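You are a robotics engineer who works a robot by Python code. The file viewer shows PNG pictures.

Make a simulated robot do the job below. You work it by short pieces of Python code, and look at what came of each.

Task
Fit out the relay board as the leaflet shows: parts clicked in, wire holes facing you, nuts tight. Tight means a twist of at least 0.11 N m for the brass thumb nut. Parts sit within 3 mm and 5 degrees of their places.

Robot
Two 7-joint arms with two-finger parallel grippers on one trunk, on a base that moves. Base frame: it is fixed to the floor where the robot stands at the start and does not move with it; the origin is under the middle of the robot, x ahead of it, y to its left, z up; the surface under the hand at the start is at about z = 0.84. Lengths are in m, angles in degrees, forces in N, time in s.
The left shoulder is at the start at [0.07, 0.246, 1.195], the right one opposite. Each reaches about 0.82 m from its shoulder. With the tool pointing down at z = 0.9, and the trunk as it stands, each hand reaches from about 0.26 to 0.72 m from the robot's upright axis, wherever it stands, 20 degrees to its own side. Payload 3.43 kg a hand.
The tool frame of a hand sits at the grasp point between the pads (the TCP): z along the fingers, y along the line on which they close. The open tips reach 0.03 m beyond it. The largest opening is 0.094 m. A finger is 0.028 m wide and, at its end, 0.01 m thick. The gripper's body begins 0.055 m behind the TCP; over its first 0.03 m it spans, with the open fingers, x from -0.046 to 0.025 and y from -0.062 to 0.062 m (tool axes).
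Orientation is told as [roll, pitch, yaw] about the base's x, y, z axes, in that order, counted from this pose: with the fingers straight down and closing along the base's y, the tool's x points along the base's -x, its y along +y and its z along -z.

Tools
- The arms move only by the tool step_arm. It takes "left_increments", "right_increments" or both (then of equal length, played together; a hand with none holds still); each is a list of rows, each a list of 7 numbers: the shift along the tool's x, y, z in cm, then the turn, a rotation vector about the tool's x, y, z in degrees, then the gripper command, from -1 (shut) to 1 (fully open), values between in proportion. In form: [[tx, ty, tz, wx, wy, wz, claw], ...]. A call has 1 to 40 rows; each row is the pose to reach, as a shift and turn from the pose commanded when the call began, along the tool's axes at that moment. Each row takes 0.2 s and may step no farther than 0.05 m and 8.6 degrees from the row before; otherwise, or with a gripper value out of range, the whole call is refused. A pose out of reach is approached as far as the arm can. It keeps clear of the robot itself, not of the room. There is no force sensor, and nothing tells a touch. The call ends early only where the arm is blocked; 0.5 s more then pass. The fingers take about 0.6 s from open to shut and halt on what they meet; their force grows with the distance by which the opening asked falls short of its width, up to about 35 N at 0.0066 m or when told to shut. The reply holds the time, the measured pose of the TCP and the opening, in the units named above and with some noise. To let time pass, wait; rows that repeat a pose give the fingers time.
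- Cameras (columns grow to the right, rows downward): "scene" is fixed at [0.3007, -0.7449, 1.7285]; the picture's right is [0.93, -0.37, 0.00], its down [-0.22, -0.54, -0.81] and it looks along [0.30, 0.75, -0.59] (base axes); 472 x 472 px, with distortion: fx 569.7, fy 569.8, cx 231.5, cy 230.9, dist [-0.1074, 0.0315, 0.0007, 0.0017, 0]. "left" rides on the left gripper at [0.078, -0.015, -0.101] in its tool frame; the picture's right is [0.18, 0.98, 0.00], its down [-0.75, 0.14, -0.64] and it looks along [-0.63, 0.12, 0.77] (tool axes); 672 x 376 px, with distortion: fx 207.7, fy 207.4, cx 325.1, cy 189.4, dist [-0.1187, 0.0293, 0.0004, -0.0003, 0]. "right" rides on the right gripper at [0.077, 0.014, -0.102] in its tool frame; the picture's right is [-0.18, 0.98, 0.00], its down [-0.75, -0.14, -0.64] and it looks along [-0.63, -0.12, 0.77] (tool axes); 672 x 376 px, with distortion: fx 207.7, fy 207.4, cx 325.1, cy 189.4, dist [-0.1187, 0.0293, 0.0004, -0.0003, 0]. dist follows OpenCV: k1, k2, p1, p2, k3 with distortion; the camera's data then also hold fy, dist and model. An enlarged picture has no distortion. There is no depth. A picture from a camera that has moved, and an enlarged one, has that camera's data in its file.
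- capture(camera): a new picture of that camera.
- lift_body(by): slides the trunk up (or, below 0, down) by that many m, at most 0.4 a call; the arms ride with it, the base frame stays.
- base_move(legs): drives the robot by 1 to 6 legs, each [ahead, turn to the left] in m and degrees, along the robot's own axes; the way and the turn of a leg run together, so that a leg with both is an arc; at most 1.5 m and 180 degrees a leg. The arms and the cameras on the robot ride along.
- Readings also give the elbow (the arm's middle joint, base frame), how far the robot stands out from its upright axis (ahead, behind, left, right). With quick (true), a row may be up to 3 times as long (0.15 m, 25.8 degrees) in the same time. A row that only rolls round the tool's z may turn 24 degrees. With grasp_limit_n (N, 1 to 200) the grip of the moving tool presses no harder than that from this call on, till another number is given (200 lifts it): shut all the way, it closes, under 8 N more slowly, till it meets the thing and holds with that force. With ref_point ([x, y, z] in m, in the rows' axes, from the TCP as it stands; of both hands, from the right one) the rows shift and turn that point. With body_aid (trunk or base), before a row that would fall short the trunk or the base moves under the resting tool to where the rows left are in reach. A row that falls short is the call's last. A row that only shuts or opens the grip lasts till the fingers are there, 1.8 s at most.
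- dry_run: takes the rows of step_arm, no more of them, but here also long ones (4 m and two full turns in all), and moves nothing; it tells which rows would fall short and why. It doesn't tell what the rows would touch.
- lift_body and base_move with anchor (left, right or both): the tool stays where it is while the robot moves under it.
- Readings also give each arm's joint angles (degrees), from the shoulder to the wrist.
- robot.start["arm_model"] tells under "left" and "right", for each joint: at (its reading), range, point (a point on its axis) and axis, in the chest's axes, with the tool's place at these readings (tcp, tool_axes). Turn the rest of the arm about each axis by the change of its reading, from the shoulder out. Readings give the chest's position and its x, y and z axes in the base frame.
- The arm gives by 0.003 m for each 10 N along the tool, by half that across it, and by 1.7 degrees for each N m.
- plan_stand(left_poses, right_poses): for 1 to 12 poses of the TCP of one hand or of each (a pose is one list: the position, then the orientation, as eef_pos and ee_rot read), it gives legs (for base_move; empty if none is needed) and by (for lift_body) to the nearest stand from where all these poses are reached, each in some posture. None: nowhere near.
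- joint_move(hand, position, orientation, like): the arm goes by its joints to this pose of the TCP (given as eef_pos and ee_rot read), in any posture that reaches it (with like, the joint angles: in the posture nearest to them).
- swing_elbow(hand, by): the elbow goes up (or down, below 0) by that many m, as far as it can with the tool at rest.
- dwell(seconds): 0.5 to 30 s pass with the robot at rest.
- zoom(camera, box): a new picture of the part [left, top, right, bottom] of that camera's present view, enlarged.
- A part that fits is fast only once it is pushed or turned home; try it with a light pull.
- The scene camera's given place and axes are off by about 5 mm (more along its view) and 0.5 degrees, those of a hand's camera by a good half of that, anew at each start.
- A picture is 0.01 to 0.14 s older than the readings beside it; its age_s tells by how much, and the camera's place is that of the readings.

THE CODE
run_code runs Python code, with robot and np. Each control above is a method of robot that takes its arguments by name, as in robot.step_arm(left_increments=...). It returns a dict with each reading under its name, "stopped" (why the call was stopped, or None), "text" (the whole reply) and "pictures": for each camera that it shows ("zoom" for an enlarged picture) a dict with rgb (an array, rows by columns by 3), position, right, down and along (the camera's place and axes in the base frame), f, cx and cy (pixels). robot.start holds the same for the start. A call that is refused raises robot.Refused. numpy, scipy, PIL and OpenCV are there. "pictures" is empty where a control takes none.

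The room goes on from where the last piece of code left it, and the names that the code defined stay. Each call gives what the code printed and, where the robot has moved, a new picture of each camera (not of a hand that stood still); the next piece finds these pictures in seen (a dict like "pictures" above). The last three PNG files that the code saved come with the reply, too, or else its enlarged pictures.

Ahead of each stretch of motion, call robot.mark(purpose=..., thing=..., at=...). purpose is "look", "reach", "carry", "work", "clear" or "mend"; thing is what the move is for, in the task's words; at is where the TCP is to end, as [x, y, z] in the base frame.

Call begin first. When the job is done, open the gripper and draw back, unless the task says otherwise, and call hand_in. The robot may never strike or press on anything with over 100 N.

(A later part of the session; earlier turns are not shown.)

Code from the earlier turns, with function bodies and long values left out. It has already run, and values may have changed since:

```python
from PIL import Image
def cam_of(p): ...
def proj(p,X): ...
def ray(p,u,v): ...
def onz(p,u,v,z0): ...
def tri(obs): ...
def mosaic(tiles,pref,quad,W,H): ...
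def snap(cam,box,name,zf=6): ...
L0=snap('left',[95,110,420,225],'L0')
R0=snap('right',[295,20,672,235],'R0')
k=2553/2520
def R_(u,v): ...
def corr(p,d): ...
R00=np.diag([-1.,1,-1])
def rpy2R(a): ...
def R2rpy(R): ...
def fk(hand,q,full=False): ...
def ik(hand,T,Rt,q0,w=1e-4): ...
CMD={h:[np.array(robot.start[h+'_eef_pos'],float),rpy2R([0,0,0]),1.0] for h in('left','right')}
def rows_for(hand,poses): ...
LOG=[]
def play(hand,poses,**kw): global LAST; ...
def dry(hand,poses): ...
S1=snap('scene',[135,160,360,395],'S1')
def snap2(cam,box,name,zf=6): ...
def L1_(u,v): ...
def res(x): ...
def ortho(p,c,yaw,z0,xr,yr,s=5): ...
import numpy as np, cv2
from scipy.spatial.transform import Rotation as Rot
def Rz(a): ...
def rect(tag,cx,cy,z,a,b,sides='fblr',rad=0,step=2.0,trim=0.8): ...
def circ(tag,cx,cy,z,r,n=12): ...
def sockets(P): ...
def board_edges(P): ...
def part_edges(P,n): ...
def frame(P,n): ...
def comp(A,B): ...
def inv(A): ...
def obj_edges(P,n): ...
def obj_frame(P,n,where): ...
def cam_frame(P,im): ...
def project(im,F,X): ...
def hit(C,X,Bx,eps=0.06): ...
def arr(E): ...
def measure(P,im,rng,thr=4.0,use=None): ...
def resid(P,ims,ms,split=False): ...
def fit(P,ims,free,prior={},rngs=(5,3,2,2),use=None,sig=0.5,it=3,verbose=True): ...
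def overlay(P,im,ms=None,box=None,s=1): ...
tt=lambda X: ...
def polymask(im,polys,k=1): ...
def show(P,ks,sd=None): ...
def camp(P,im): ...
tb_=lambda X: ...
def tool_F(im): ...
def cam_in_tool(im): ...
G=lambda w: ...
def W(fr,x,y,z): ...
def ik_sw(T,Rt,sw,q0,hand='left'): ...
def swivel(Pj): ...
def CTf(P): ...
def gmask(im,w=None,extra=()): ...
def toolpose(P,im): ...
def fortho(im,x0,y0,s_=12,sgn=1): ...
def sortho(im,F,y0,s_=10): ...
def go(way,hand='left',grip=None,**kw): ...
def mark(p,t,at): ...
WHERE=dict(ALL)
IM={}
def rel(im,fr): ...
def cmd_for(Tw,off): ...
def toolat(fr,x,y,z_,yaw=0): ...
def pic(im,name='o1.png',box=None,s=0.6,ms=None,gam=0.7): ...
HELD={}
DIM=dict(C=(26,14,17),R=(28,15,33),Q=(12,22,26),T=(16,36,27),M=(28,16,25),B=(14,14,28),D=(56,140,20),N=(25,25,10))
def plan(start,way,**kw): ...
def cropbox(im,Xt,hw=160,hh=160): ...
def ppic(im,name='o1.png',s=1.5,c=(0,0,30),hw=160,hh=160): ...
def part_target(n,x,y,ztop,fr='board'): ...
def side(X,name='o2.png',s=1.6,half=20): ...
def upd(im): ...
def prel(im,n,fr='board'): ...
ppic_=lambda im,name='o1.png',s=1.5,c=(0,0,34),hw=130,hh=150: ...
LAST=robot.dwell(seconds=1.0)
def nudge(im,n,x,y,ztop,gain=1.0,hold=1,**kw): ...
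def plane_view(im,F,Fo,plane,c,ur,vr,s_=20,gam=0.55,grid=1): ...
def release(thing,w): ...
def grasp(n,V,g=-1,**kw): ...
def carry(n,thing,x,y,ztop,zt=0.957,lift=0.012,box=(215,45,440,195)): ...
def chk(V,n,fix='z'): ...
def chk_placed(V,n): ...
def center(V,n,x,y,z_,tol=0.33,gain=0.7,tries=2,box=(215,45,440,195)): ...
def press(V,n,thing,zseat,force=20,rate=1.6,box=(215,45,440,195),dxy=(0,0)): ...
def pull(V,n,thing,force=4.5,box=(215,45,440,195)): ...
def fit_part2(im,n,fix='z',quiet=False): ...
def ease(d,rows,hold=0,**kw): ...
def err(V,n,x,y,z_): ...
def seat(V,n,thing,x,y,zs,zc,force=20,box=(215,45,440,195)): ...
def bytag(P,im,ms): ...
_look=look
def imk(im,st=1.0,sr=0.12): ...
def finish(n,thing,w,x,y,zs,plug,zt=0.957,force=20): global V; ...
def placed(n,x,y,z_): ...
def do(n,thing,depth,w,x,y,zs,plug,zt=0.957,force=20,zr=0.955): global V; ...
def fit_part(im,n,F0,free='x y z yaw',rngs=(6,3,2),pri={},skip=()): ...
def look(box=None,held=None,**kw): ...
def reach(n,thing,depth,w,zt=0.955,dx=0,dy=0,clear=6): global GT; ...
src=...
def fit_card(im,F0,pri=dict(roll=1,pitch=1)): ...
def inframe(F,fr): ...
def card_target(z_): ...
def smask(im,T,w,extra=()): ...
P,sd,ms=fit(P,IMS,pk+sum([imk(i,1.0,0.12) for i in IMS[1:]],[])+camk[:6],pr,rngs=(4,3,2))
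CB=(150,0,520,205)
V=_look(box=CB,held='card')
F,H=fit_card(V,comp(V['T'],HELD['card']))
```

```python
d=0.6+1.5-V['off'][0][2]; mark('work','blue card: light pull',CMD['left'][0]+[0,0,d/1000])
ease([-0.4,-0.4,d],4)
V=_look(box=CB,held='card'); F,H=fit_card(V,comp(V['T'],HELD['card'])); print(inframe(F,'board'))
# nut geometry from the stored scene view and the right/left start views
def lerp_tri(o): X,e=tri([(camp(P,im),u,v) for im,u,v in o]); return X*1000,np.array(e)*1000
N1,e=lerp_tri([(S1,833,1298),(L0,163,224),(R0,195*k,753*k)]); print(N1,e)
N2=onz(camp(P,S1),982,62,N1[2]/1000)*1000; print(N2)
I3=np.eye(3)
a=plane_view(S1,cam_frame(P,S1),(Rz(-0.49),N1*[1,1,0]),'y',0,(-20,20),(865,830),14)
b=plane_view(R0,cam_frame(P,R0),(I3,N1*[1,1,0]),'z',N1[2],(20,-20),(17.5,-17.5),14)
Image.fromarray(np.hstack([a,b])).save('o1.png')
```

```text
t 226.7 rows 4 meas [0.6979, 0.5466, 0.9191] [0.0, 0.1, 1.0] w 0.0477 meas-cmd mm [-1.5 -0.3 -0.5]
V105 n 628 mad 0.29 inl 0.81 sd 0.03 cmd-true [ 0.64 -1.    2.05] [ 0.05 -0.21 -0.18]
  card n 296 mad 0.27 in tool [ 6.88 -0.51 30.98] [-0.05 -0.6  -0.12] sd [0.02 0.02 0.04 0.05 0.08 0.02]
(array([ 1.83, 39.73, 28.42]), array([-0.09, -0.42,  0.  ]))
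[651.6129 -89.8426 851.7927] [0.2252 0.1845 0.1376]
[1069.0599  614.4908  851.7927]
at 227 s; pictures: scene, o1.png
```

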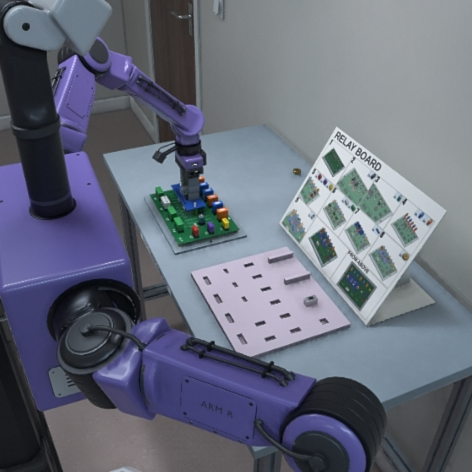

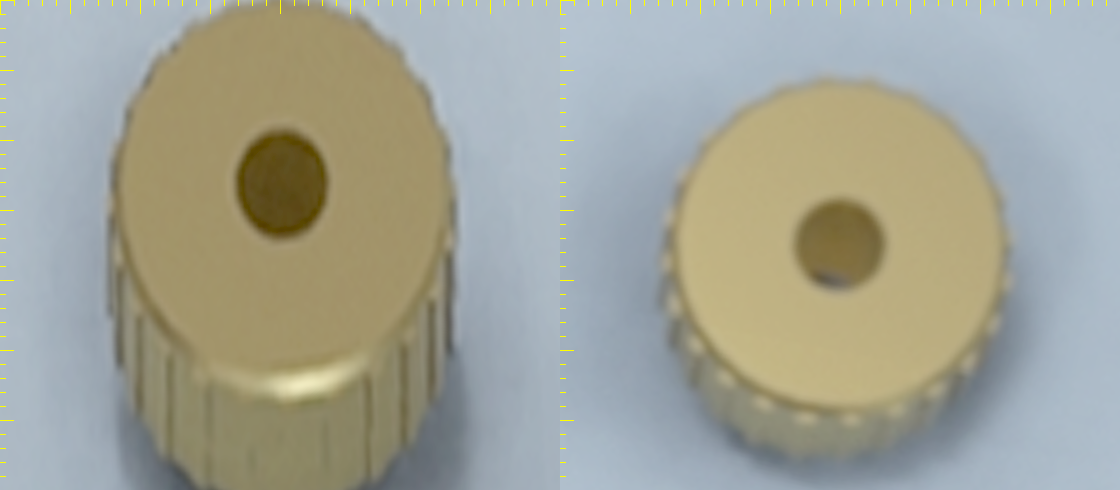

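```python
src=src.replace("bat='B',card='D')","bat='B',card='D',nut1='N',nut2='N')").replace("    if t=='D':\n","    if t=='N':\n        E+=circ(n+'h',0,0,0,P['N_hr'],28); Bx.append((-8.4,8.4,-8.4,8.4,-12,-0.3))\n    if t=='D':\n")
open('mf.py','w').write(src); exec(src)
P['N_hr']=3.25; P['N_z']=1.9; DIM['N']=(24,24,12)
X=inv(frame(P,'tray')); X=X[0]@N1+X[1]; print(X); P.update({'nut1.x':X[0],'nut1.y':X[1],'nut1.yaw':0}); WHERE['nut1']='tray'; WHERE['nut2']=None
Q,sd,ms=fit(P,[dict(im,objs={'nut1':'tray'}) for im in (S1,L0,R0)],['nut1.x','nut1.y','N_z','N_hr'],{},rngs=(3,2)); show(Q,['nut1.x','nut1.y','N_z','N_hr'],sd)
P.update({k_:Q[k_] for k_ in('nut1.x','nut1.y')}); P['N_z']=1.95
GT=toolat('tray',P['nut1.x'],P['nut1.y'],P['N_z']+30-9.5); offT=(np.array([0.8,-1.0,1.1]),np.array([-0.05,-0.12,-0.1])); c=cmd_for(GT,offT); p0=CMD['left'][0]
way=[dict(p=p0+[0,0,0.017],v=0.015),dict(p=[p0[0],p0[1],0.955],r=0.018),dict(p=[c['p'][0],c['p'][1],0.93],R=c['R'],g=G(34),r=0.035),dict(p=c['p']+[0,0,0.016],v=0.025),dict(c,v=0.01)]
print(dry('left',plan([p0,CMD['left'][1],G(57)],way))); print(swivel(fk('left',np.array(LAST['left_joint angles']),True)[2]),LAST['left_elbow'])
ppic(V,s=0.2)
```

```text
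[ -90.3234 -211.5084    1.7657]
edges 84 mad px 0.16
nut1.x -90.32(0.08), nut1.y -211.59(0.07), N_z 1.89(0.09), N_hr 3.28(0.05)
every row is in reach
30.978412161026707 [0.4554, 0.4787, 1.3267]
at 227 s; pictures: scene, o1.png
```

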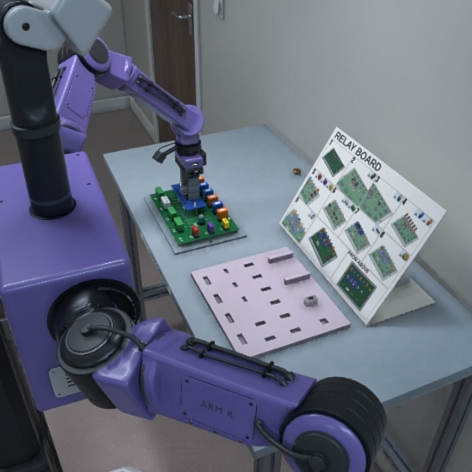

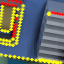

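```python
release('blue card',57)
WHERE['card']='board'; P.update({'card@b.x':1.85,'card@b.y':39.7,'card@b.z':28.28,'card@b.yaw':0})
mark('reach','near brass thumb nut',c['p']); go(way)
V=_look(box=(200,0,600,205)); print('  tool-goal',(V['T'][1]-GT[1]).round(2),rel(V,'tray')[1].round(2),LAST['left_joint angles'])
print(bytag(P,V,V['ms']).get('nut1h')); pic(V,ms=V['ms'],box=cropbox(V,(0,0,25),230,170),s=1.3)
```

```text
t 227.4 rows 1 meas [0.6986, 0.5464, 0.9188] [0.0, 0.1, 1.0] w 0.057 meas-cmd mm [-0.8 -0.5  0.2]
t 233.2 rows 23 meas [0.6518, -0.0923, 0.8749] [0.1, -0.1, 0.9] w 0.0338 meas-cmd mm [-0.6 -1.4  1.3]
V106 n 279 mad 0.12 inl 0.96 sd 0.10 cmd-true [ 1.62 -0.61  0.28] [-0.2  -0.09  0.01]
  tool-goal [-0.82 -0.39  0.82] [ 0.15 -0.03 -0.11] [107.9, -9.8, 52.6, 91.3, -52.4, -60.0, 104.4]
(26, -0.8)
at 233 s; pictures: scene, left, o1.png
```

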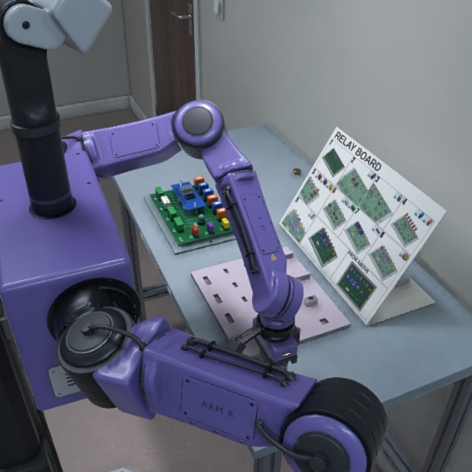

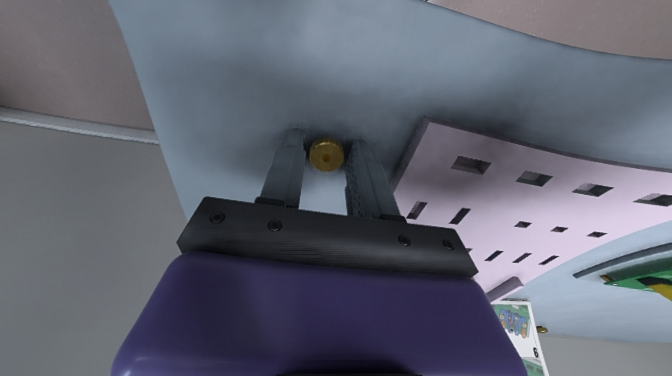

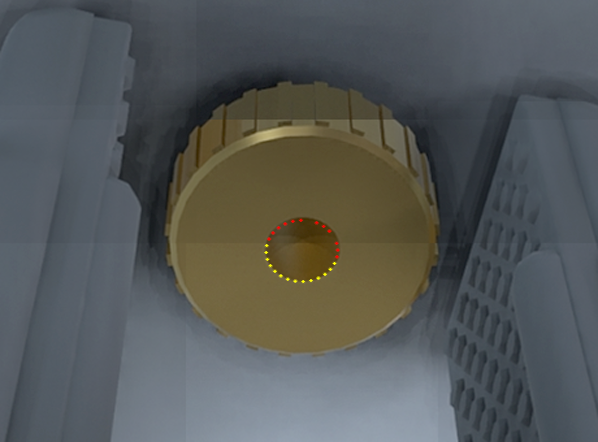

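```python
src=src.replace("E+=circ(n+'h',0,0,0,P['N_hr'],28);","E+=circ(n+'h',0,0,0,P['N_hr'],28)+circ(n+'o',0,0,0,P['N_or'],48);"); open('mf.py','w').write(src); exec(src)
P['N_or']=11.4
Q,sd,ms=fit(P,[V],['nut1.x','nut1.y','N_hr','N_or'],{},rngs=(4,3,2,2),use=['nut1']); show(Q,['nut1.x','nut1.y','N_hr','N_or'],sd); P=Q
GT=toolat('tray',P['nut1.x'],P['nut1.y'],P['N_z']+30-9.3); d=GT[1]-V['T'][1]; print(d)
p0,R_t,g0=CMD['left']; p1=p0+d*[0.8,0.7,0.7]/1000
play('left',[(p1,R_t,g0),(p1,R_t,-1)],grasp_limit_n=12)
F0=obj_frame(P,'nut1','tray'); WHERE['nut1']=None; HELD['nut1']=comp(inv(GT),F0)
V=_look(box=(200,0,600,205),held='nut1')
F,H=fit_part(V,'nut1',F0,free='x y z',pri=dict(z=0.05)); HELD['nut1']=(R00.copy(),H[1]); ppic(V,s=1.3,c=(0,0,25),hw=200,hh=150)
```

```text
edges 73 mad px 0.09
nut1.x -90.50(0.02), nut1.y -211.56(0.02), N_hr 3.38(0.02), N_or 11.46(0.02)
[ 0.65    0.4108 -0.6242]
t 234.5 rows 2 meas [0.6515, -0.0912, 0.8729] [0.1, -0.1, 0.9] w 0.0243 meas-cmd mm [-1.4 -0.6 -0.2]
V107 n 235 mad 0.11 inl 1.00 sd 0.19 cmd-true [ 1.56 -0.93  0.38] [-0.21 -0.06  0.02]
  nut1 n 57 mad 0.09 in tool [-0.18 -0.02 20.78]
at 235 s; pictures: scene, left, o1.png
```

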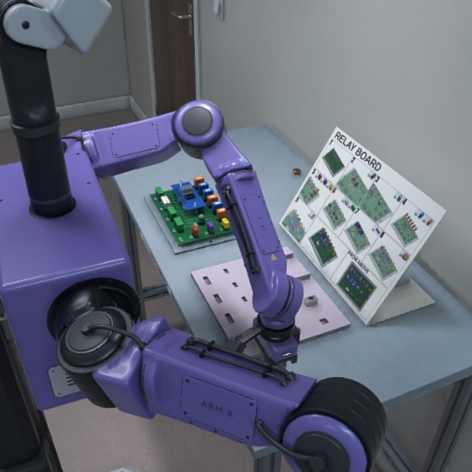

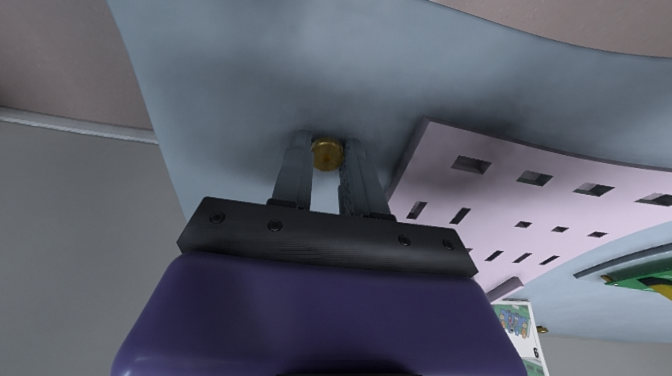

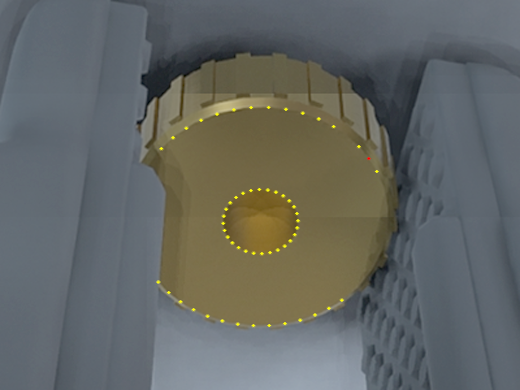

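```python
def nut_target(n,y,ztop,yaw):
    T=toolat('board',2,y,ztop,yaw); return (T[0],T[1]-T[0]@HELD[n][1])
offB=(np.array([0.3,-1.3,0.8]),np.array([-0.05,-0.08,0.1])); p0=CMD['left'][0]
for Y0 in (140,130,120):
    c=cmd_for(nut_target('nut1',-20,56,Y0),offB)
    way=[dict(p=p0+[0,0,0.008],v=0.01),dict(p=[p0[0],p0[1],0.935],R=rpy2R([0,0,8]),r=0.04),dict(p=[0.672,0.2,0.95],R=rpy2R([0,0,68]),r=0.05),dict(p=[c['p'][0],c['p'][1],0.955],R=c['R'],r=0.012),dict(c,v=0.006)]
    pp=plan(CMD['left'],way,wmax=8); d=dry('left',pp); print(Y0,len(pp),d)
    if d.startswith('every'): break
mark('carry','near brass thumb nut',c['p']); r=go(way,wmax=8); print(r['left_joint angles'],[l for l in r['text'].split('\n') if 'allow' in l])
NB=(150,0,520,205)
V=_look(box=NB,held='nut1'); 
F,H=fit_part(V,'nut1',comp(V['T'],HELD['nut1']),free='x y z',pri=dict(z=0.05)); prel(V,'nut1'); pic(V,ms=V['ms'],s=0.45)
side(W('board',2,-20,42)*1000,'o2.png',s=2.2,half=16)
```

```text
140 23 every row is in reach
t 239.6 rows 23 meas [0.6932, 0.4866, 0.9372] [0.2, -0.2, 141.0] w 0.0243 meas-cmd mm [-0.4  0.5  1.4]
[150.9, 39.9, -17.8, 103.4, -25.2, -46.1, 145.6] ["left joints allow a turn about the tool's z of: [350.0, -80.0]"]
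V108 n 1097 mad 0.42 inl 0.75 sd 0.02 cmd-true [ 1.15 -1.34  0.45] [ 0.12 -0.15  0.12]
  nut1 n 55 mad 0.26 in tool [-0.26 -0.02 20.79]
   nut1 top at [  1.12 -20.    56.35] tool rpy [  0.17   0.05 139.98]
at 240 s; pictures: scene, left, o1.png, o2.png
```

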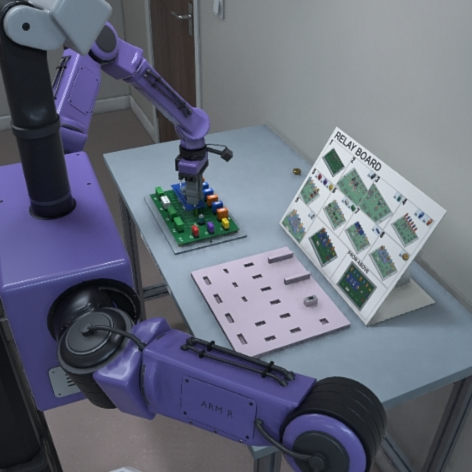

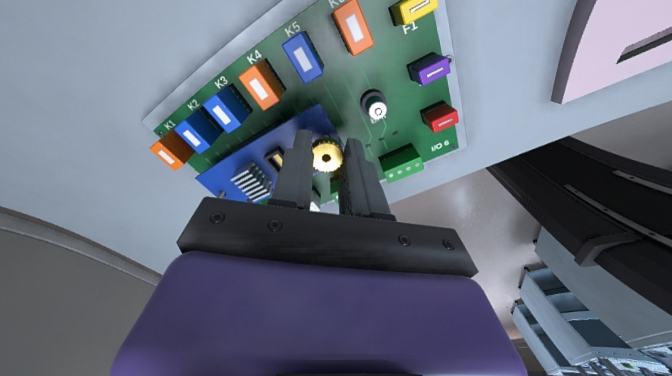

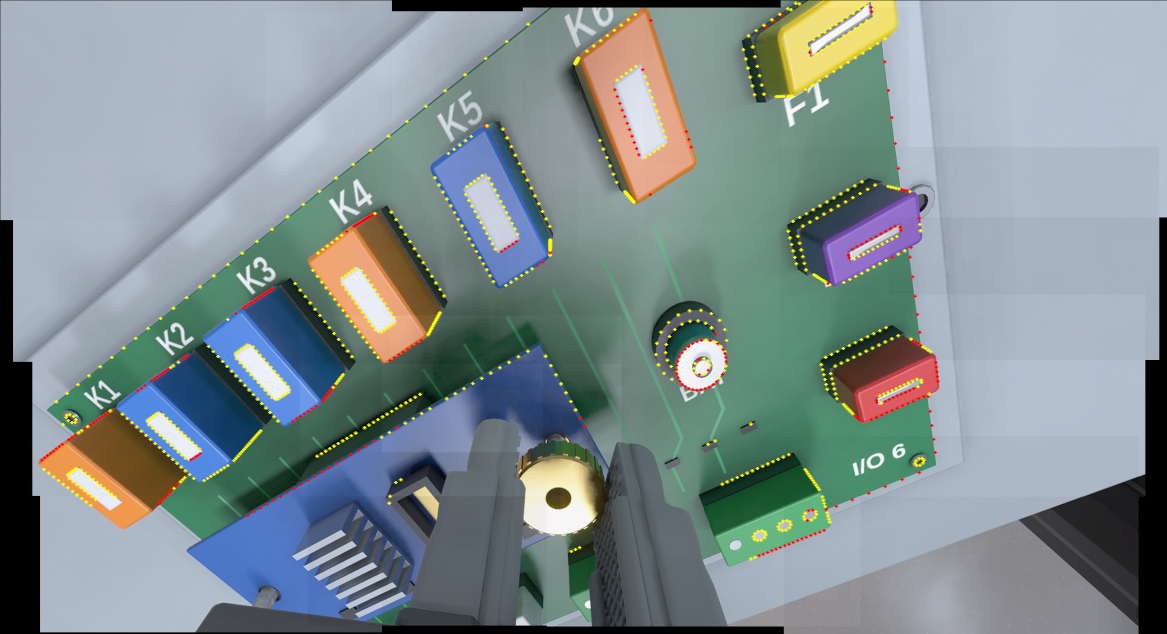

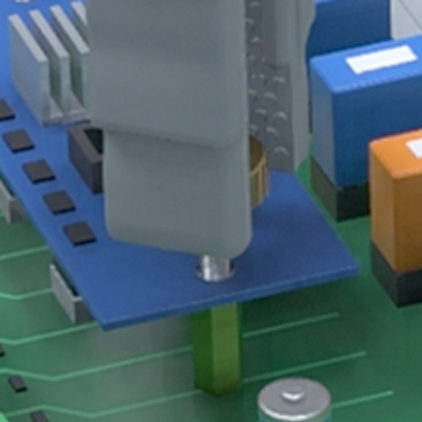

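```python
mark('carry','near brass thumb nut',CMD['left'][0]-[0,0,0.005])
ease([0.65,0,-5.2],4,hold=1)
def nutlook(n='nut1',box=NB):
    global V
    V=_look(box=box,held=n); F,H=fit_part(V,n,comp(V['T'],HELD[n]),free='x y z',pri=dict(z=0.3)); c=comp(inv(frame(P,'board')),F)[1]; print('  nut top',c.round(2),'tool rpy',rel(V,'board')[1].round(2)); return c
c=nutlook(); ppic(V,s=1,c=(0,0,25),hw=200,hh=150)
```

```text
t 241.0 rows 5 meas [0.6935, 0.4843, 0.9309] [0.2, -0.2, 141.0] w 0.0243 meas-cmd mm [-0.7 -1.8  0.3]
V109 n 1078 mad 0.41 inl 0.76 sd 0.02 cmd-true [ 0.9  -1.54  1.26] [ 0.1  -0.17  0.14]
  nut1 n 55 mad 0.19 in tool [-0.34 -0.01 20.91]
  nut top [  1.89 -19.72  50.21] tool rpy [  0.17   0.02 139.96]
at 241 s; pictures: scene, left, o1.png
```

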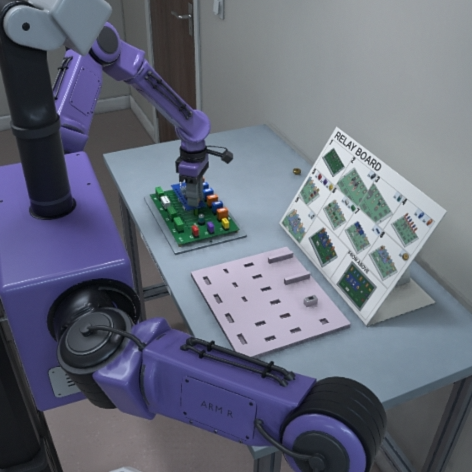

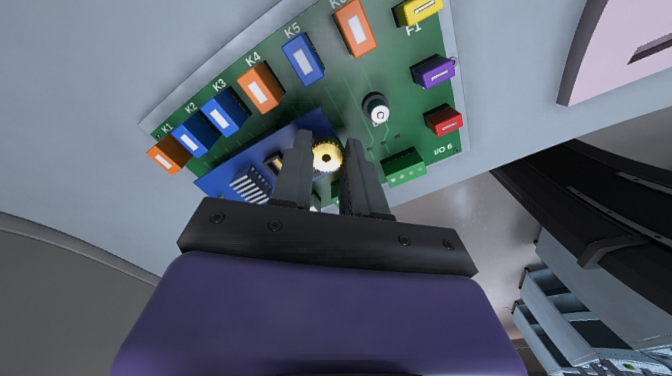

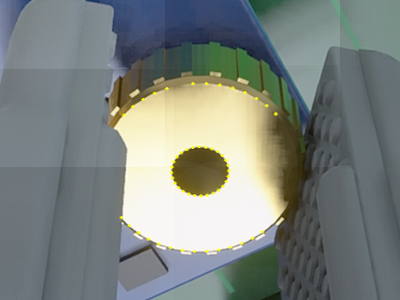

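```python
ease([0.05,-0.15,-3.5],3,hold=1)
c=nutlook(); ppic(V,s=0.6,c=(0,0,25),hw=200,hh=150)
```

```text
t 241.9 rows 4 meas [0.6942, 0.4852, 0.9281] [0.2, -0.2, 141.0] w 0.0243 meas-cmd mm [-0.1 -0.8  1. ]
V110 n 1075 mad 0.42 inl 0.75 sd 0.02 cmd-true [ 1.   -1.47  0.95] [ 0.11 -0.19  0.14]
  nut1 n 56 mad 0.28 in tool [-0.18 -0.   21.1 ]
  nut top [  1.95 -20.04  46.83] tool rpy [  0.2    0.02 139.96]
at 242 s; pictures: scene, left, o1.png
```

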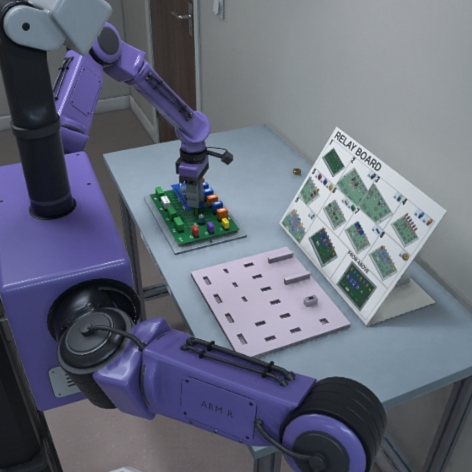

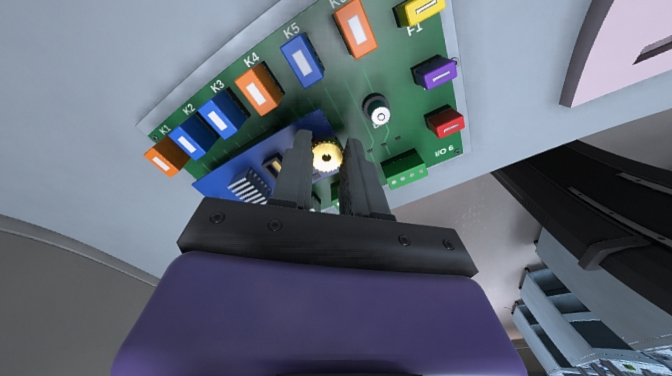

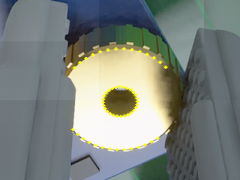

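```python
ease([0,0,-3.0],2,hold=1)
c=nutlook(); ppic(V,s=0.6,c=(0,0,25),hw=200,hh=150)
```

```text
t 242.5 rows 3 meas [0.6941, 0.4852, 0.9281] [0.1, -0.2, 141.0] w 0.0243 meas-cmd mm [-0.2 -0.8  4. ]
V111 n 1074 mad 0.43 inl 0.76 sd 0.02 cmd-true [ 1.04 -1.41 -2.02] [ 0.02 -0.08  0.11]
  nut1 n 56 mad 0.28 in tool [-0.21 -0.02 21.09]
  nut top [  1.95 -20.04  46.81] tool rpy [  0.05   0.04 139.99]
at 243 s; pictures: scene, o1.png
```

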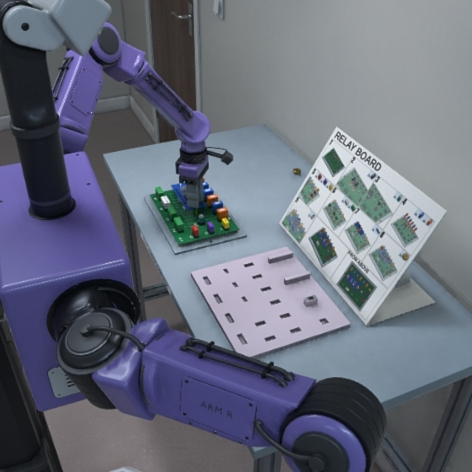

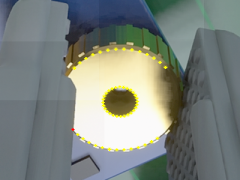

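```python
def prof(total,vmax=21,acc=7):
    n=2
    while True:
        v=np.minimum(np.minimum(acc*(np.arange(n)+0.7),acc*(np.arange(n)[::-1]+0.7)),vmax)
        if v.sum()>=abs(total): break
        n+=1
    return np.cumsum(v)/v.sum()*total
def spin(deg,g=None,dz=0,pre=[],post=[],vmax=21,**kw):
    """deg>0: clockwise from above. pre/post: rows (dx,dy,dz in world mm, g) before/after the roll"""
    p0,R_t,g0=CMD['left']; rows=[]; d=np.zeros(3); gg=g0
    for (dd,gg) in pre: d=np.array(dd,float); rows.append([*(R_t.T@d/10),0,0,0,gg])
    if g is not None: gg=g
    for a in prof(deg,vmax): rows.append([*(R_t.T@(d+[0,0,dz*a/deg])/10),0,0,a,gg])
    d=d+[0,0,dz]
    for (dd,gg) in post: d=d+np.array(dd,float); rows.append([*(R_t.T@d/10),0,0,deg,gg])
    rows=[[float(v) for v in r] for r in rows]
    t=robot.dry_run(left_increments=rows)['text']; assert t.startswith('every'),t
    r=robot.step_arm(left_increments=rows,**kw)
    CMD['left']=[p0+d/1000,R_t@Rot.from_rotvec([0,0,deg],degrees=True).as_matrix(),gg]
    global LAST; LAST=r; LOG.append(dict(cmd=[np.copy(c) for c in CMD['left']],**{k_:v for k_,v in r.items() if k_!='pictures'}))
    print('t',r['time'],'rows',len(rows),r['left_eef_pos'],r['left_ee_rot'],'w',r['left_gripper_width'],r['left_joint angles'])
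    if r['stopped'] or 'out of reach' in r['text']: print(r['text']); raise RuntimeError('short')
    return r
mark('work','screw the near brass thumb nut down',CMD['left'][0])
spin(300)
c=nutlook(); ppic(V,s=1,c=(0,0,25),hw=200,hh=150)
```

```text
t 246.6 rows 17 [0.6934, 0.4869, 0.9244] [0.0, 0.2, -158.9] w 0.0233 [154.2, 87.9, 12.2, 103.2, -64.5, -90.8, -117.9]
V112 n 1031 mad 0.49 inl 0.81 sd 0.02 cmd-true [ 1.63 -1.32 -0.07] [-0.23  0.26 -0.03]
  nut1 n 42 mad 0.14 in tool [ 0.01  0.05 20.57]
  nut top [  1.65 -20.22  45.38] tool rpy [  -0.05    0.38 -159.87]
at 247 s; pictures: scene, left, o1.png
```

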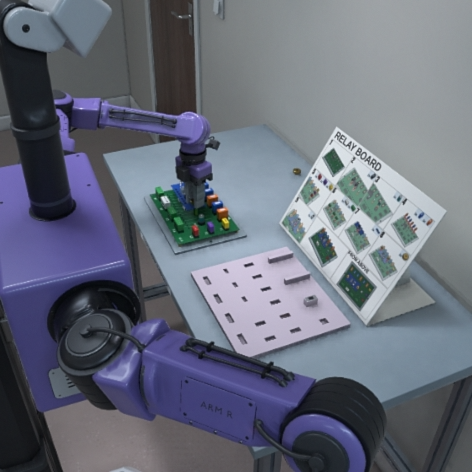

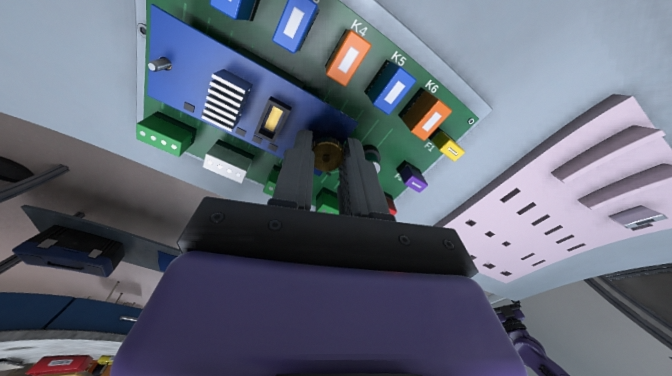

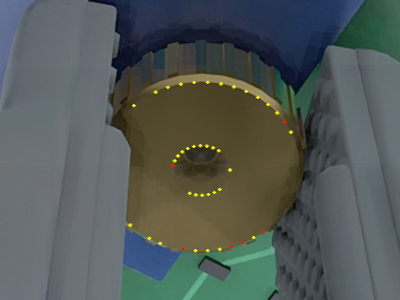

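```python
def stroke(back,fwd,up,n='nut1',lookmid=False):
    mark('work','screw the brass thumb nut down',CMD['left'][0])
    spin(-back,pre=[((0,0,0),G(32))],dz=0,post=[((0,0,up),G(32)),((0,0,0),-1)],grasp_limit_n=12)
    if lookmid: nutlook(n)
    spin(fwd,pre=[((0,0,-0.9),-1)],grasp_limit_n=12)
    return nutlook(n)
c=stroke(310,320,1.1,lookmid=True); ppic(V,s=1,c=(0,0,25),hw=200,hh=150)
```

```text
t 252.4 rows 21 [0.6938, 0.487, 0.9242] [0.1, 0.3, 151.1] w 0.0245 [154.3, 54.0, -11.7, 103.0, -43.5, -55.0, 170.7]
V113 n 1026 mad 0.37 inl 0.74 sd 0.02 cmd-true [ 1.12 -1.52  1.12] [ 0.19  0.26 -0.01]
  nut1 n 58 mad 0.26 in tool [-0.46  0.05 20.37]
  nut top [  1.71 -19.96  45.48] tool rpy [  0.04   0.42 150.11]
t 256.8 rows 19 [0.6931, 0.4861, 0.9248] [0.1, -0.2, -168.9] w 0.0244 [150.7, 86.8, 14.9, 102.7, -63.7, -89.9, -128.5]
V114 n 1029 mad 0.40 inl 0.82 sd 0.02 cmd-true [ 1.19 -1.54  0.91] [ 0.07 -0.2  -0.02]
  nut1 n 53 mad 0.10 in tool [-0.28  0.03 20.74]
  nut top [  1.63 -20.15  44.43] tool rpy [   0.1    -0.14 -169.88]
at 257 s; pictures: scene, left, o1.png
```

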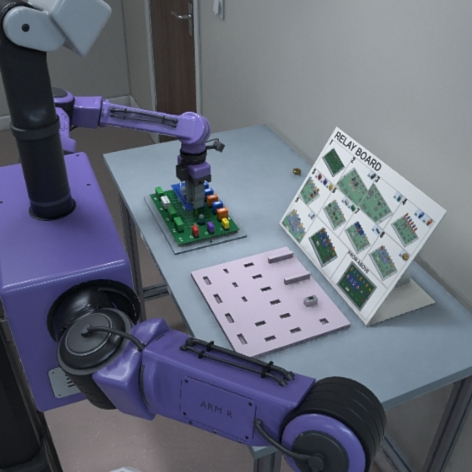

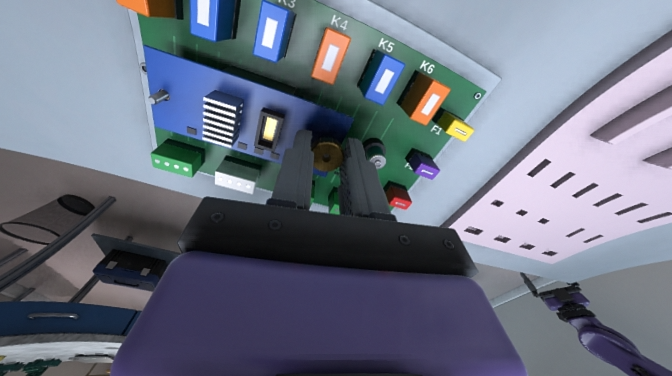

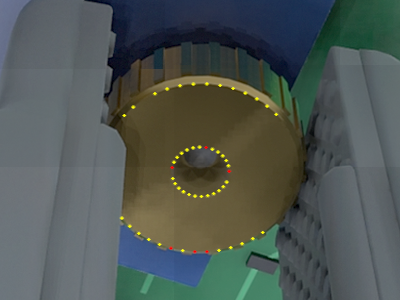

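```python
def nutz(im,n='nut1',y=-20,z0=None):
    key=im['name']+':z'; Q=dict(P); F=comp(frame(P,'board'),(np.eye(3),np.array([2,y,0.])))
    Qp,j,_=im['part']; Fp=frame(Qp,j['objs'][n]); c=comp(inv(frame(P,'board')),Fp)[1]; C=comp(inv(frame(P,'board')),cam_frame(P,im))[1]
    d=c-C; t=((np.array([2,y])-C[:2])@d[:2])/(d[:2]@d[:2]); X=C+t*d
    return X,rel(im,'board')[0]
for n_ in ('V110','V111','V112','V113','V114'): X,T=nutz(IM[n_]); print(n_,X.round(2),T.round(2))
p_=side(W('board',2,-20,38)*1000,'o2.png',s=3,half=14)
```

```text
V110 [  1.97 -20.05  46.87] [  2.13 -20.1   67.93]
V111 [  1.97 -20.06  46.85] [  2.09 -20.17  67.9 ]
V112 [  2.   -20.    46.06] [  1.49 -20.24  65.95]
V113 [  1.99 -20.04  45.95] [  2.01 -20.05  65.86]
V114 [  2.   -20.    45.08] [  1.94 -20.03  65.17]
at 257 s; pictures: o2.png
```

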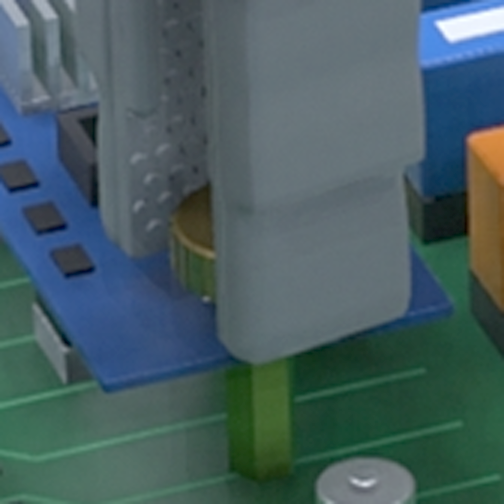

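```python
def nutlook(n='nut1',y=-20,box=NB):
    global V
    V=_look(box=box,held=n,quiet=True); 
    import io,contextlib
    with contextlib.redirect_stdout(io.StringIO()): F,H=fit_part(V,n,comp(V['T'],HELD[n]),free='x y z',pri=dict(z=0.3),rngs=(9,6,3,2))
    X,T=nutz(V,n,y); HELD[n]=(HELD[n][0],comp(inv(V['T']),comp(frame(P,'board'),(np.eye(3),X)))[1])
    print(' ',V['name'],'nut',X.round(2),'TCP',T.round(2),'cmd-true',V['off'][0].round(2),V['off'][1].round(2)); return X,T
def stroke(back,fwd,n='nut1',y=-20,lookmid=False,grip=12):
    X,T=nutz(V,n,y); up=(X[2]+20.6+1.0)-(T[2]+V['off'][0][2])
    mark('work','screw the brass thumb nut down',CMD['left'][0]+[0,0,(up-0.7)/1000])
    try: spin(-back,pre=[((0,0,0),G(32))],dz=up,post=[((0,0,0),-1)],grasp_limit_n=grip); ok=True
    except robot.Refused as e:
        print('refused',e); spin(-back,pre=[((0,0,0),G(32))],post=[((0,0,up),G(32)),((0,0,0),-1)],grasp_limit_n=grip); ok=False
    if lookmid: nutlook(n,y)
    spin(fwd,dz=-fwd/360 if ok else 0,grasp_limit_n=grip)
    return nutlook(n,y)
stroke(320,345); stroke(345,345); ppic(V,s=0.7,c=(0,0,25),hw=200,hh=150)
```

```text
t 262.4 rows 20 [0.6935, 0.4861, 0.9257] [0.0, 0.5, 151.3] w 0.0244 [154.5, 55.6, -11.0, 103.0, -45.2, -56.1, 172.3]
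t 266.9 rows 20 [0.6932, 0.4863, 0.9253] [-0.2, 0.2, 165.8] w 0.0234 [149.7, 87.9, 16.5, 103.0, -64.6, -90.6, -153.5]
  V115 nut [  2.   -20.02  44.14] TCP [  1.97 -20.06  65.44] cmd-true [ 1.16 -1.51  0.28] [-0.02  0.23  0.32]
t 272.9 rows 22 [0.6945, 0.4863, 0.9233] [0.1, -0.1, 151.3] w 0.0243 [153.8, 55.8, -10.3, 102.6, -45.3, -56.6, 172.5]
t 277.4 rows 20 [0.6942, 0.4865, 0.9229] [0.0, 0.1, 166.1] w 0.0242 [150.7, 87.8, 15.3, 103.0, -64.5, -90.4, -153.2]
  V116 nut [  2.   -20.01  43.16] TCP [  2.03 -20.06  64.02] cmd-true [ 1.1  -1.51  0.76] [-0.01  0.19  0.  ]
at 277 s; pictures: scene, left, o1.png
```

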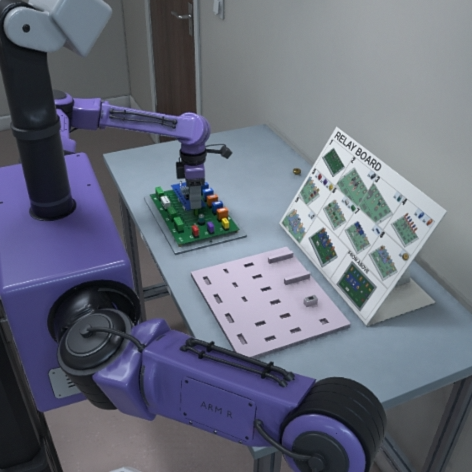

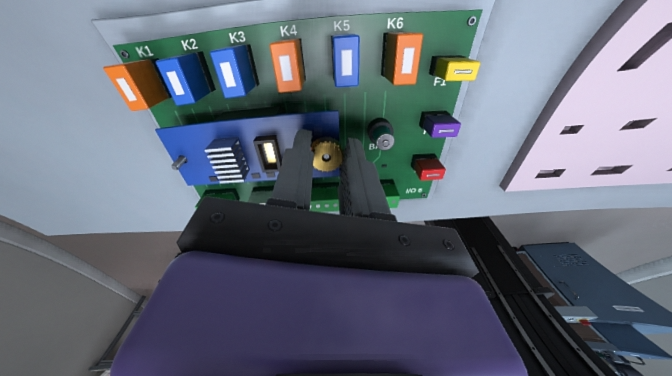

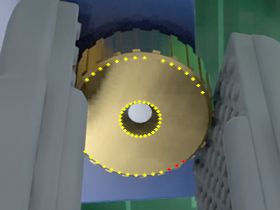

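```python
stroke(345,345); stroke(345,345); ppic(V,s=0.7,c=(0,0,25),hw=200,hh=150)
```

```text
t 283.6 rows 22 [0.6948, 0.4862, 0.923] [0.1, 0.3, 151.5] w 0.0235 [153.9, 55.4, -10.7, 102.8, -45.0, -55.9, 172.1]
t 288.5 rows 20 [0.6946, 0.4869, 0.9217] [-0.1, 0.0, 166.3] w 0.0238 [148.4, 87.5, 17.0, 102.9, -64.8, -89.8, -153.2]
  V117 nut [  2.  -20.   42.8] TCP [  2.31 -20.15  62.57] cmd-true [ 0.82 -1.43  1.23] [-0.1   0.09 -0.14]
t 295.1 rows 22 [0.6932, 0.4859, 0.9231] [0.0, 0.3, 151.4] w 0.0238 [154.1, 55.5, -10.8, 102.9, -45.2, -56.1, 172.3]
t 299.9 rows 20 [0.6932, 0.4856, 0.9227] [0.0, -0.1, 166.0] w 0.0245 [148.7, 87.6, 16.8, 103.0, -64.8, -89.9, -153.3]
  V118 nut [  2.   -20.02  42.79] TCP [  1.58 -20.    62.07] cmd-true [ 1.55 -1.56  1.38] [-0.11 -0.    0.04]
at 300 s; pictures: scene, o1.png
```

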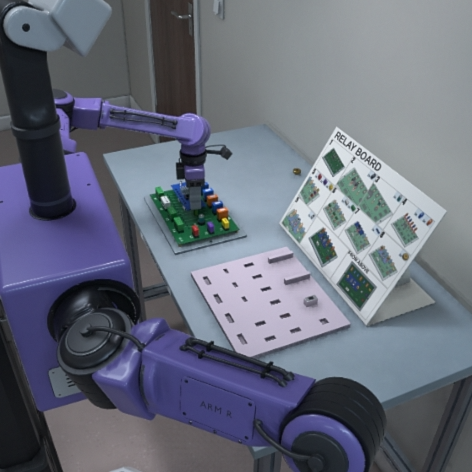

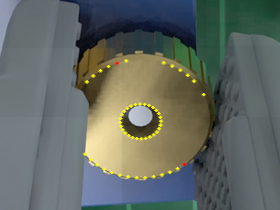

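```python
Ft=frame(P,'tray')
a=plane_view(S1,cam_frame(P,S1),Ft,'y',-150,(-135,-105),(5,-20),16)
ps2=side(N2*[1,1,0]+[0,0,845],None); az=np.arctan2(N2[1]+745,N2[0]-300.7)-np.pi/2
b=plane_view(ps2,cam_frame(P,ps2),(Rz(az),N2*[1,1,0]),'y',0,(-15,15),(856,831),16)
p_=side(W('board',2,-20,36)*1000,None); az=np.arctan2(487.6+745,693-300.7)-np.pi/2
c_=plane_view(p_,cam_frame(P,p_),(Rz(az),W('board',2,-20,0)*1000),'y',0,(-15,15),(46.8,21.8),16)
Image.fromarray(np.hstack([a,b,c_])).save('o1.png')
pic(V,'o2.png',box=cropbox(V,(0,0,27),150,150),s=2.2)
```

```text
at 300 s; pictures: o1.png, o2.png
```

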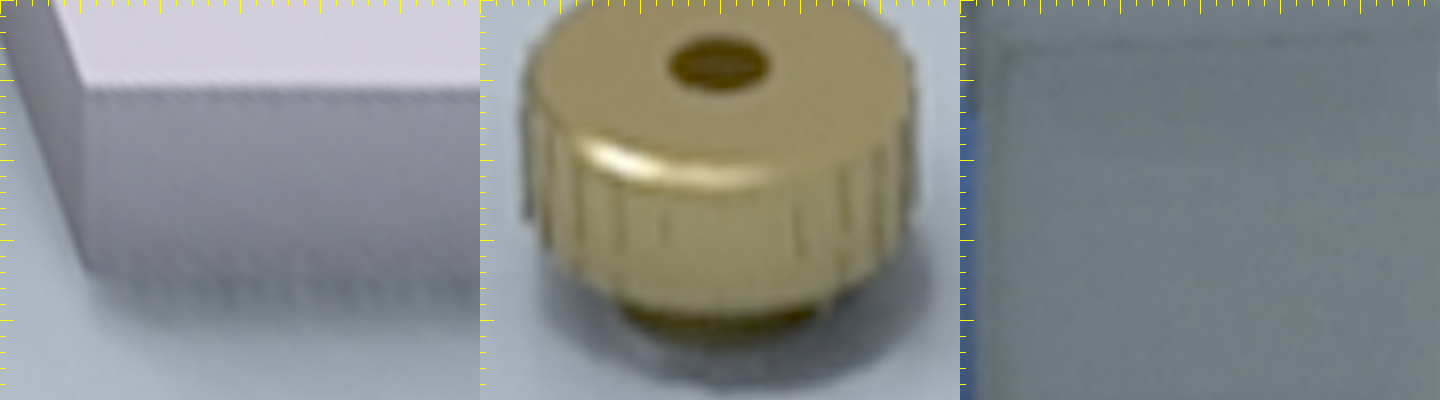

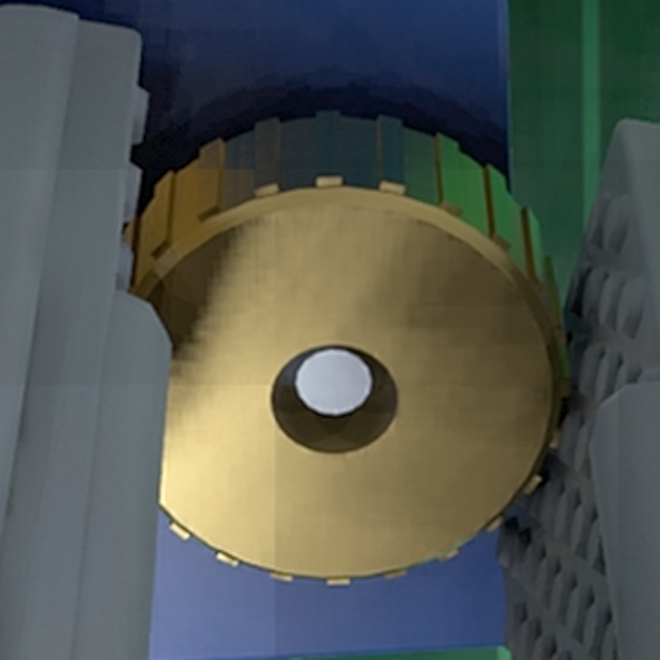

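```python
# card height from views on both sides
ims=[dict(IM[n_],objs={'card':'board'}) for n_ in('V108','V110','V112','V114','V116','V118')]+[dict(IM['V105'],objs={'card':'board'})]
gmask(ims[-1])
ck=['card@b.x','card@b.y','card@b.z','card@b.yaw','card@b.pitch','card@b.roll']
Q,sd,ms=fit(P,ims,ck,{},rngs=(4,3,2)); show(Q,ck,sd); P=Q
# stud top flat: rectify earlier views on z=41
Fb_=frame(P,'board'); tiles=[]
for n_ in ('V13','V19','V45','V105','V118'):
    im=IM[n_]; o=plane_view(im,cam_frame(P,im),Fb_,'z',41,(-14,-26),(8,-4),22,gam=0.8); o[132,::3]=(255,0,0); o[::3,132]=(255,0,0); tiles.append(o)
v=IM['V106']; t1=plane_view(v,cam_frame(P,v),Ft,'y',-150,(-135,-105),(0,-16.5),16)[:264]
p_=side(W('board',2,100,34)*1000,None); az=np.arctan2(607.6+745,691-300.7)-np.pi/2
t2=plane_view(p_,cam_frame(P,p_),(Rz(az),W('board',2,100,0)*1000),'y',0,(-8,8),(43,26.5),16)[:264]
row2=np.hstack([t1,t2]); row1=np.hstack(tiles); row2=np.pad(row2,((0,0),(0,row1.shape[1]-row2.shape[1]),(0,0)))
Image.fromarray(np.vstack([row1,row2])).save('o1.png')
```

```text
edges 1112 mad px 0.58
card@b.x 1.87(0.01), card@b.y 39.71(0.01), card@b.z 28.27(0.01), card@b.yaw -0.12(0.01), card@b.pitch 0.13(0.04), card@b.roll -0.16(0.02)
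at 300 s; pictures: o1.png
```

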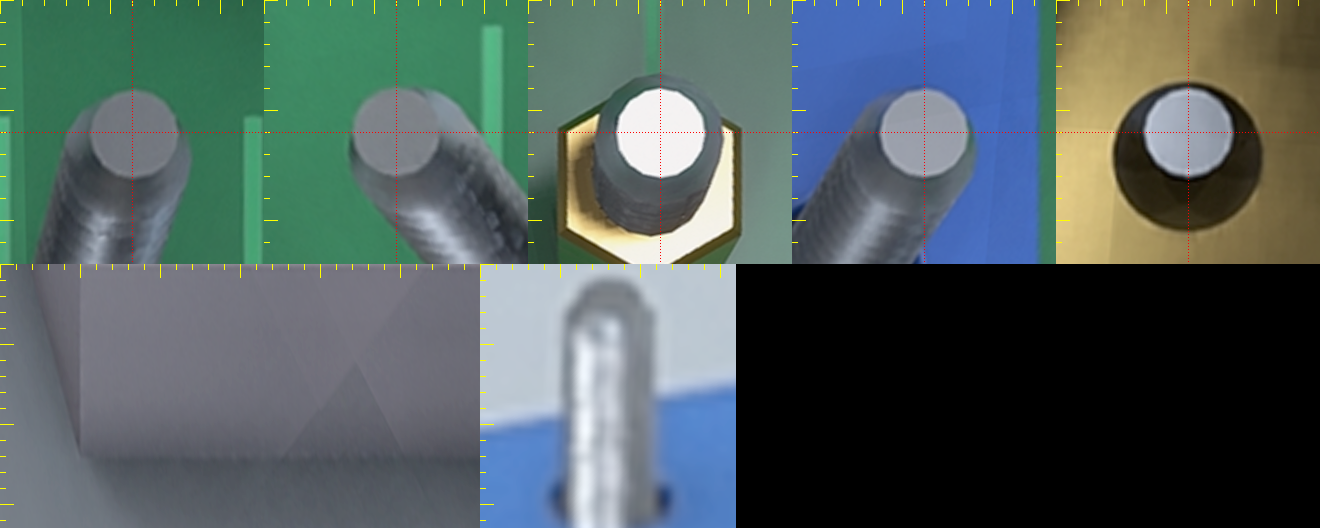

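```python
def ribs(im,y=-20,ztop=42.75):
    th=np.radians(np.arange(0,360,0.25)); F=cam_frame(P,im); Fb_=frame(P,'board'); acc=0
    for r_ in (12.05,12.15,12.25):
        X=np.c_[2+r_*np.cos(th),y+r_*np.sin(th),np.full_like(th,ztop-0.8)]@Fb_[0].T+Fb_[1]; u,_=project(im,F,X); u=u.astype(np.float32)
        acc=acc+cv2.remap(im['rgb'],u[:,:1],u[:,1:],cv2.INTER_LINEAR)[:,0].astype(float)
    s_=acc[:,0]; yaw=np.radians(rel(im,'board')[1][2]); d=np.cos(th-yaw-np.pi); w=np.clip((np.abs(d)-0.75)/0.25,0,1)
    from scipy.ndimage import gaussian_filter1d as gf
    s_=s_-gf(s_,40,mode='wrap'); o=[]
    for sel in (d>0,d<0):
        z_=np.sum(w*sel*s_*np.exp(24j*th))/np.sum(w*sel); o.append((round(np.degrees(np.angle(z_))/24,2),round(abs(z_))))
    return o
print(ribs(IM['V117']),ribs(IM['V118']))
def twist(deg,grip,n='nut1',y=-20):
    p0,R_t,g=CMD['left']; R2=R_t@Rot.from_rotvec([0,0,deg],degrees=True).as_matrix()
    play('left',[(p0,R_t,-1),(p0,R2,-1),(p0,R2,-1)],grasp_limit_n=grip); X,T=nutlook(n,y); print('  yaw',rel(V,'board')[1][2].round(2),'ribs',ribs(V,y,X[2]))
print('yaw',rel(V,'board')[1][2].round(2))
mark('work','tighten the near brass thumb nut',CMD['left'][0])
twist(1.0,25); ppic(V,s=0.7,c=(0,0,25),hw=200,hh=150)
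```

```text
[(np.float64(0.88), 45), (np.float64(0.84), 33)] [(np.float64(-2.71), 53), (np.float64(-2.55), 40)]
yaw 165.06
t 300.5 rows 3 meas [0.6932, 0.4856, 0.9227] [-0.2, 0.0, 165.3] w 0.024 meas-cmd mm [-1.1 -0.4  1.1]
  V119 nut [  2.   -20.02  42.81] TCP [  1.59 -20.04  62.06] cmd-true [ 1.54 -1.53  1.38] [-0.21  0.18 -0.2 ]
  yaw 164.3 ribs [(np.float64(-2.76), 50), (np.float64(-2.59), 50)]
at 301 s; pictures: scene, o1.png
```

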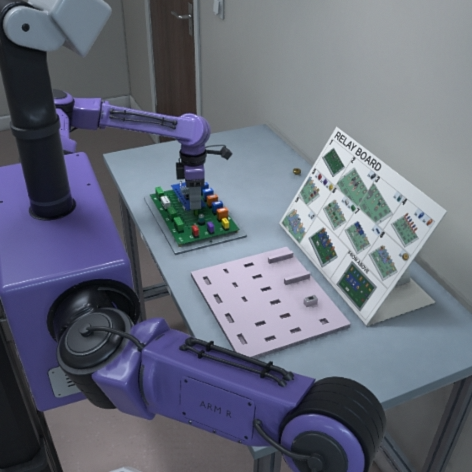

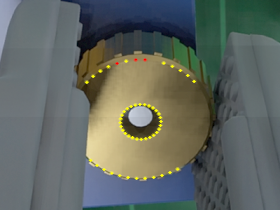

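```python
twist(6.0,25); ppic(V,s=0.7,c=(0,0,25),hw=200,hh=150)
```

```text
t 301.4 rows 3 meas [0.6933, 0.4856, 0.9227] [-0.1, 0.0, 159.1] w 0.0234 meas-cmd mm [-1.  -0.4  1.1]
  V120 nut [  1.99 -20.05  42.83] TCP [  1.61 -20.    62.03] cmd-true [ 1.52 -1.57  1.41] [-0.14 -0.   -0.08]
  yaw 158.18 ribs [(np.float64(-2.91), 58), (np.float64(-2.67), 61)]
at 301 s; pictures: scene, left, o1.png
```

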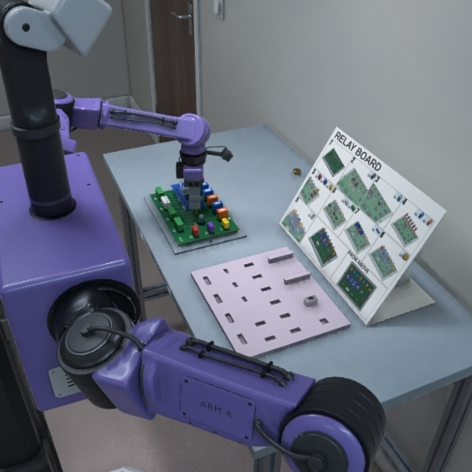

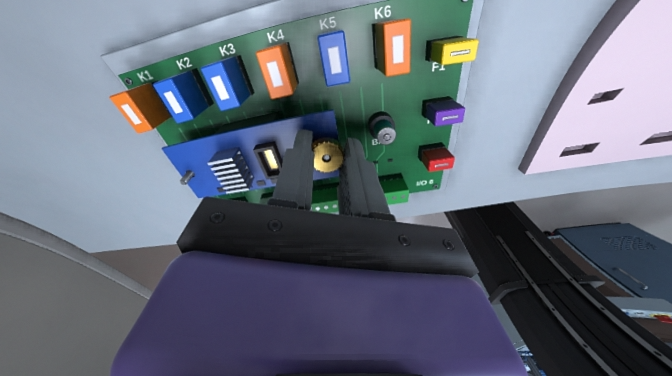

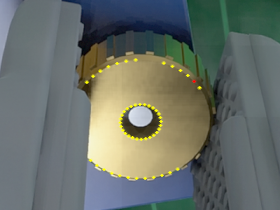

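```python
mark('clear','near brass thumb nut',CMD['left'][0])
spin(-212,pre=[((0,0,0),G(32))])
X,T=nutlook(); print('ribs',ribs(V,-20,X[2]))
P.update({'nut1@b.x':2,'nut1@b.y':-20,'nut1@b.z':42.5,'nut1@b.yaw':0})
ims=[]
for n_ in ('V118','V120',V['name']):
    j=dict(IM[n_],objs={'nut1':'board'}); gmask(j,w=max(j['read']['left_gripper_width']*1000,26)); ims.append(j)
nk=['nut1@b.x','nut1@b.y','nut1@b.z']
Q,sd,ms=fit(P,ims,nk+['N_or','N_hr'],{},rngs=(6,4,3,2)); show(Q,nk+['N_or','N_hr'],sd)
p_=side(W('board',2,-20,36)*1000,None)
Image.fromarray(np.hstack([(255*(overlay(Q,ims[-1],ms[-1],cropbox(V,(0,0,27),170,150),1.4)[:400]/255.)**0.7).astype(np.uint8),cv2.resize(p_['crop'],(400,400))])).save('o1.png')
```

```text
t 305.0 rows 14 [0.6936, 0.4854, 0.9224] [-0.1, -0.1, 11.0] w 0.0323 [155.0, 86.2, 9.5, 102.9, -64.2, -87.9, 50.8]
  V121 nut [  1.97 -19.94  42.78] TCP [  2.14 -20.16  61.84] cmd-true [ 0.99 -1.41  1.6 ] [ 0.03 -0.   -0.02]
ribs [(np.float64(-2.97), 20), (np.float64(-2.78), 29)]
edges 180 mad px 0.22
nut1@b.x 1.97(0.02), nut1@b.y -19.99(0.02), nut1@b.z 42.78(0.03), N_or 11.44(0.02), N_hr 3.35(0.02)
at 305 s; pictures: scene, left, o1.png
```

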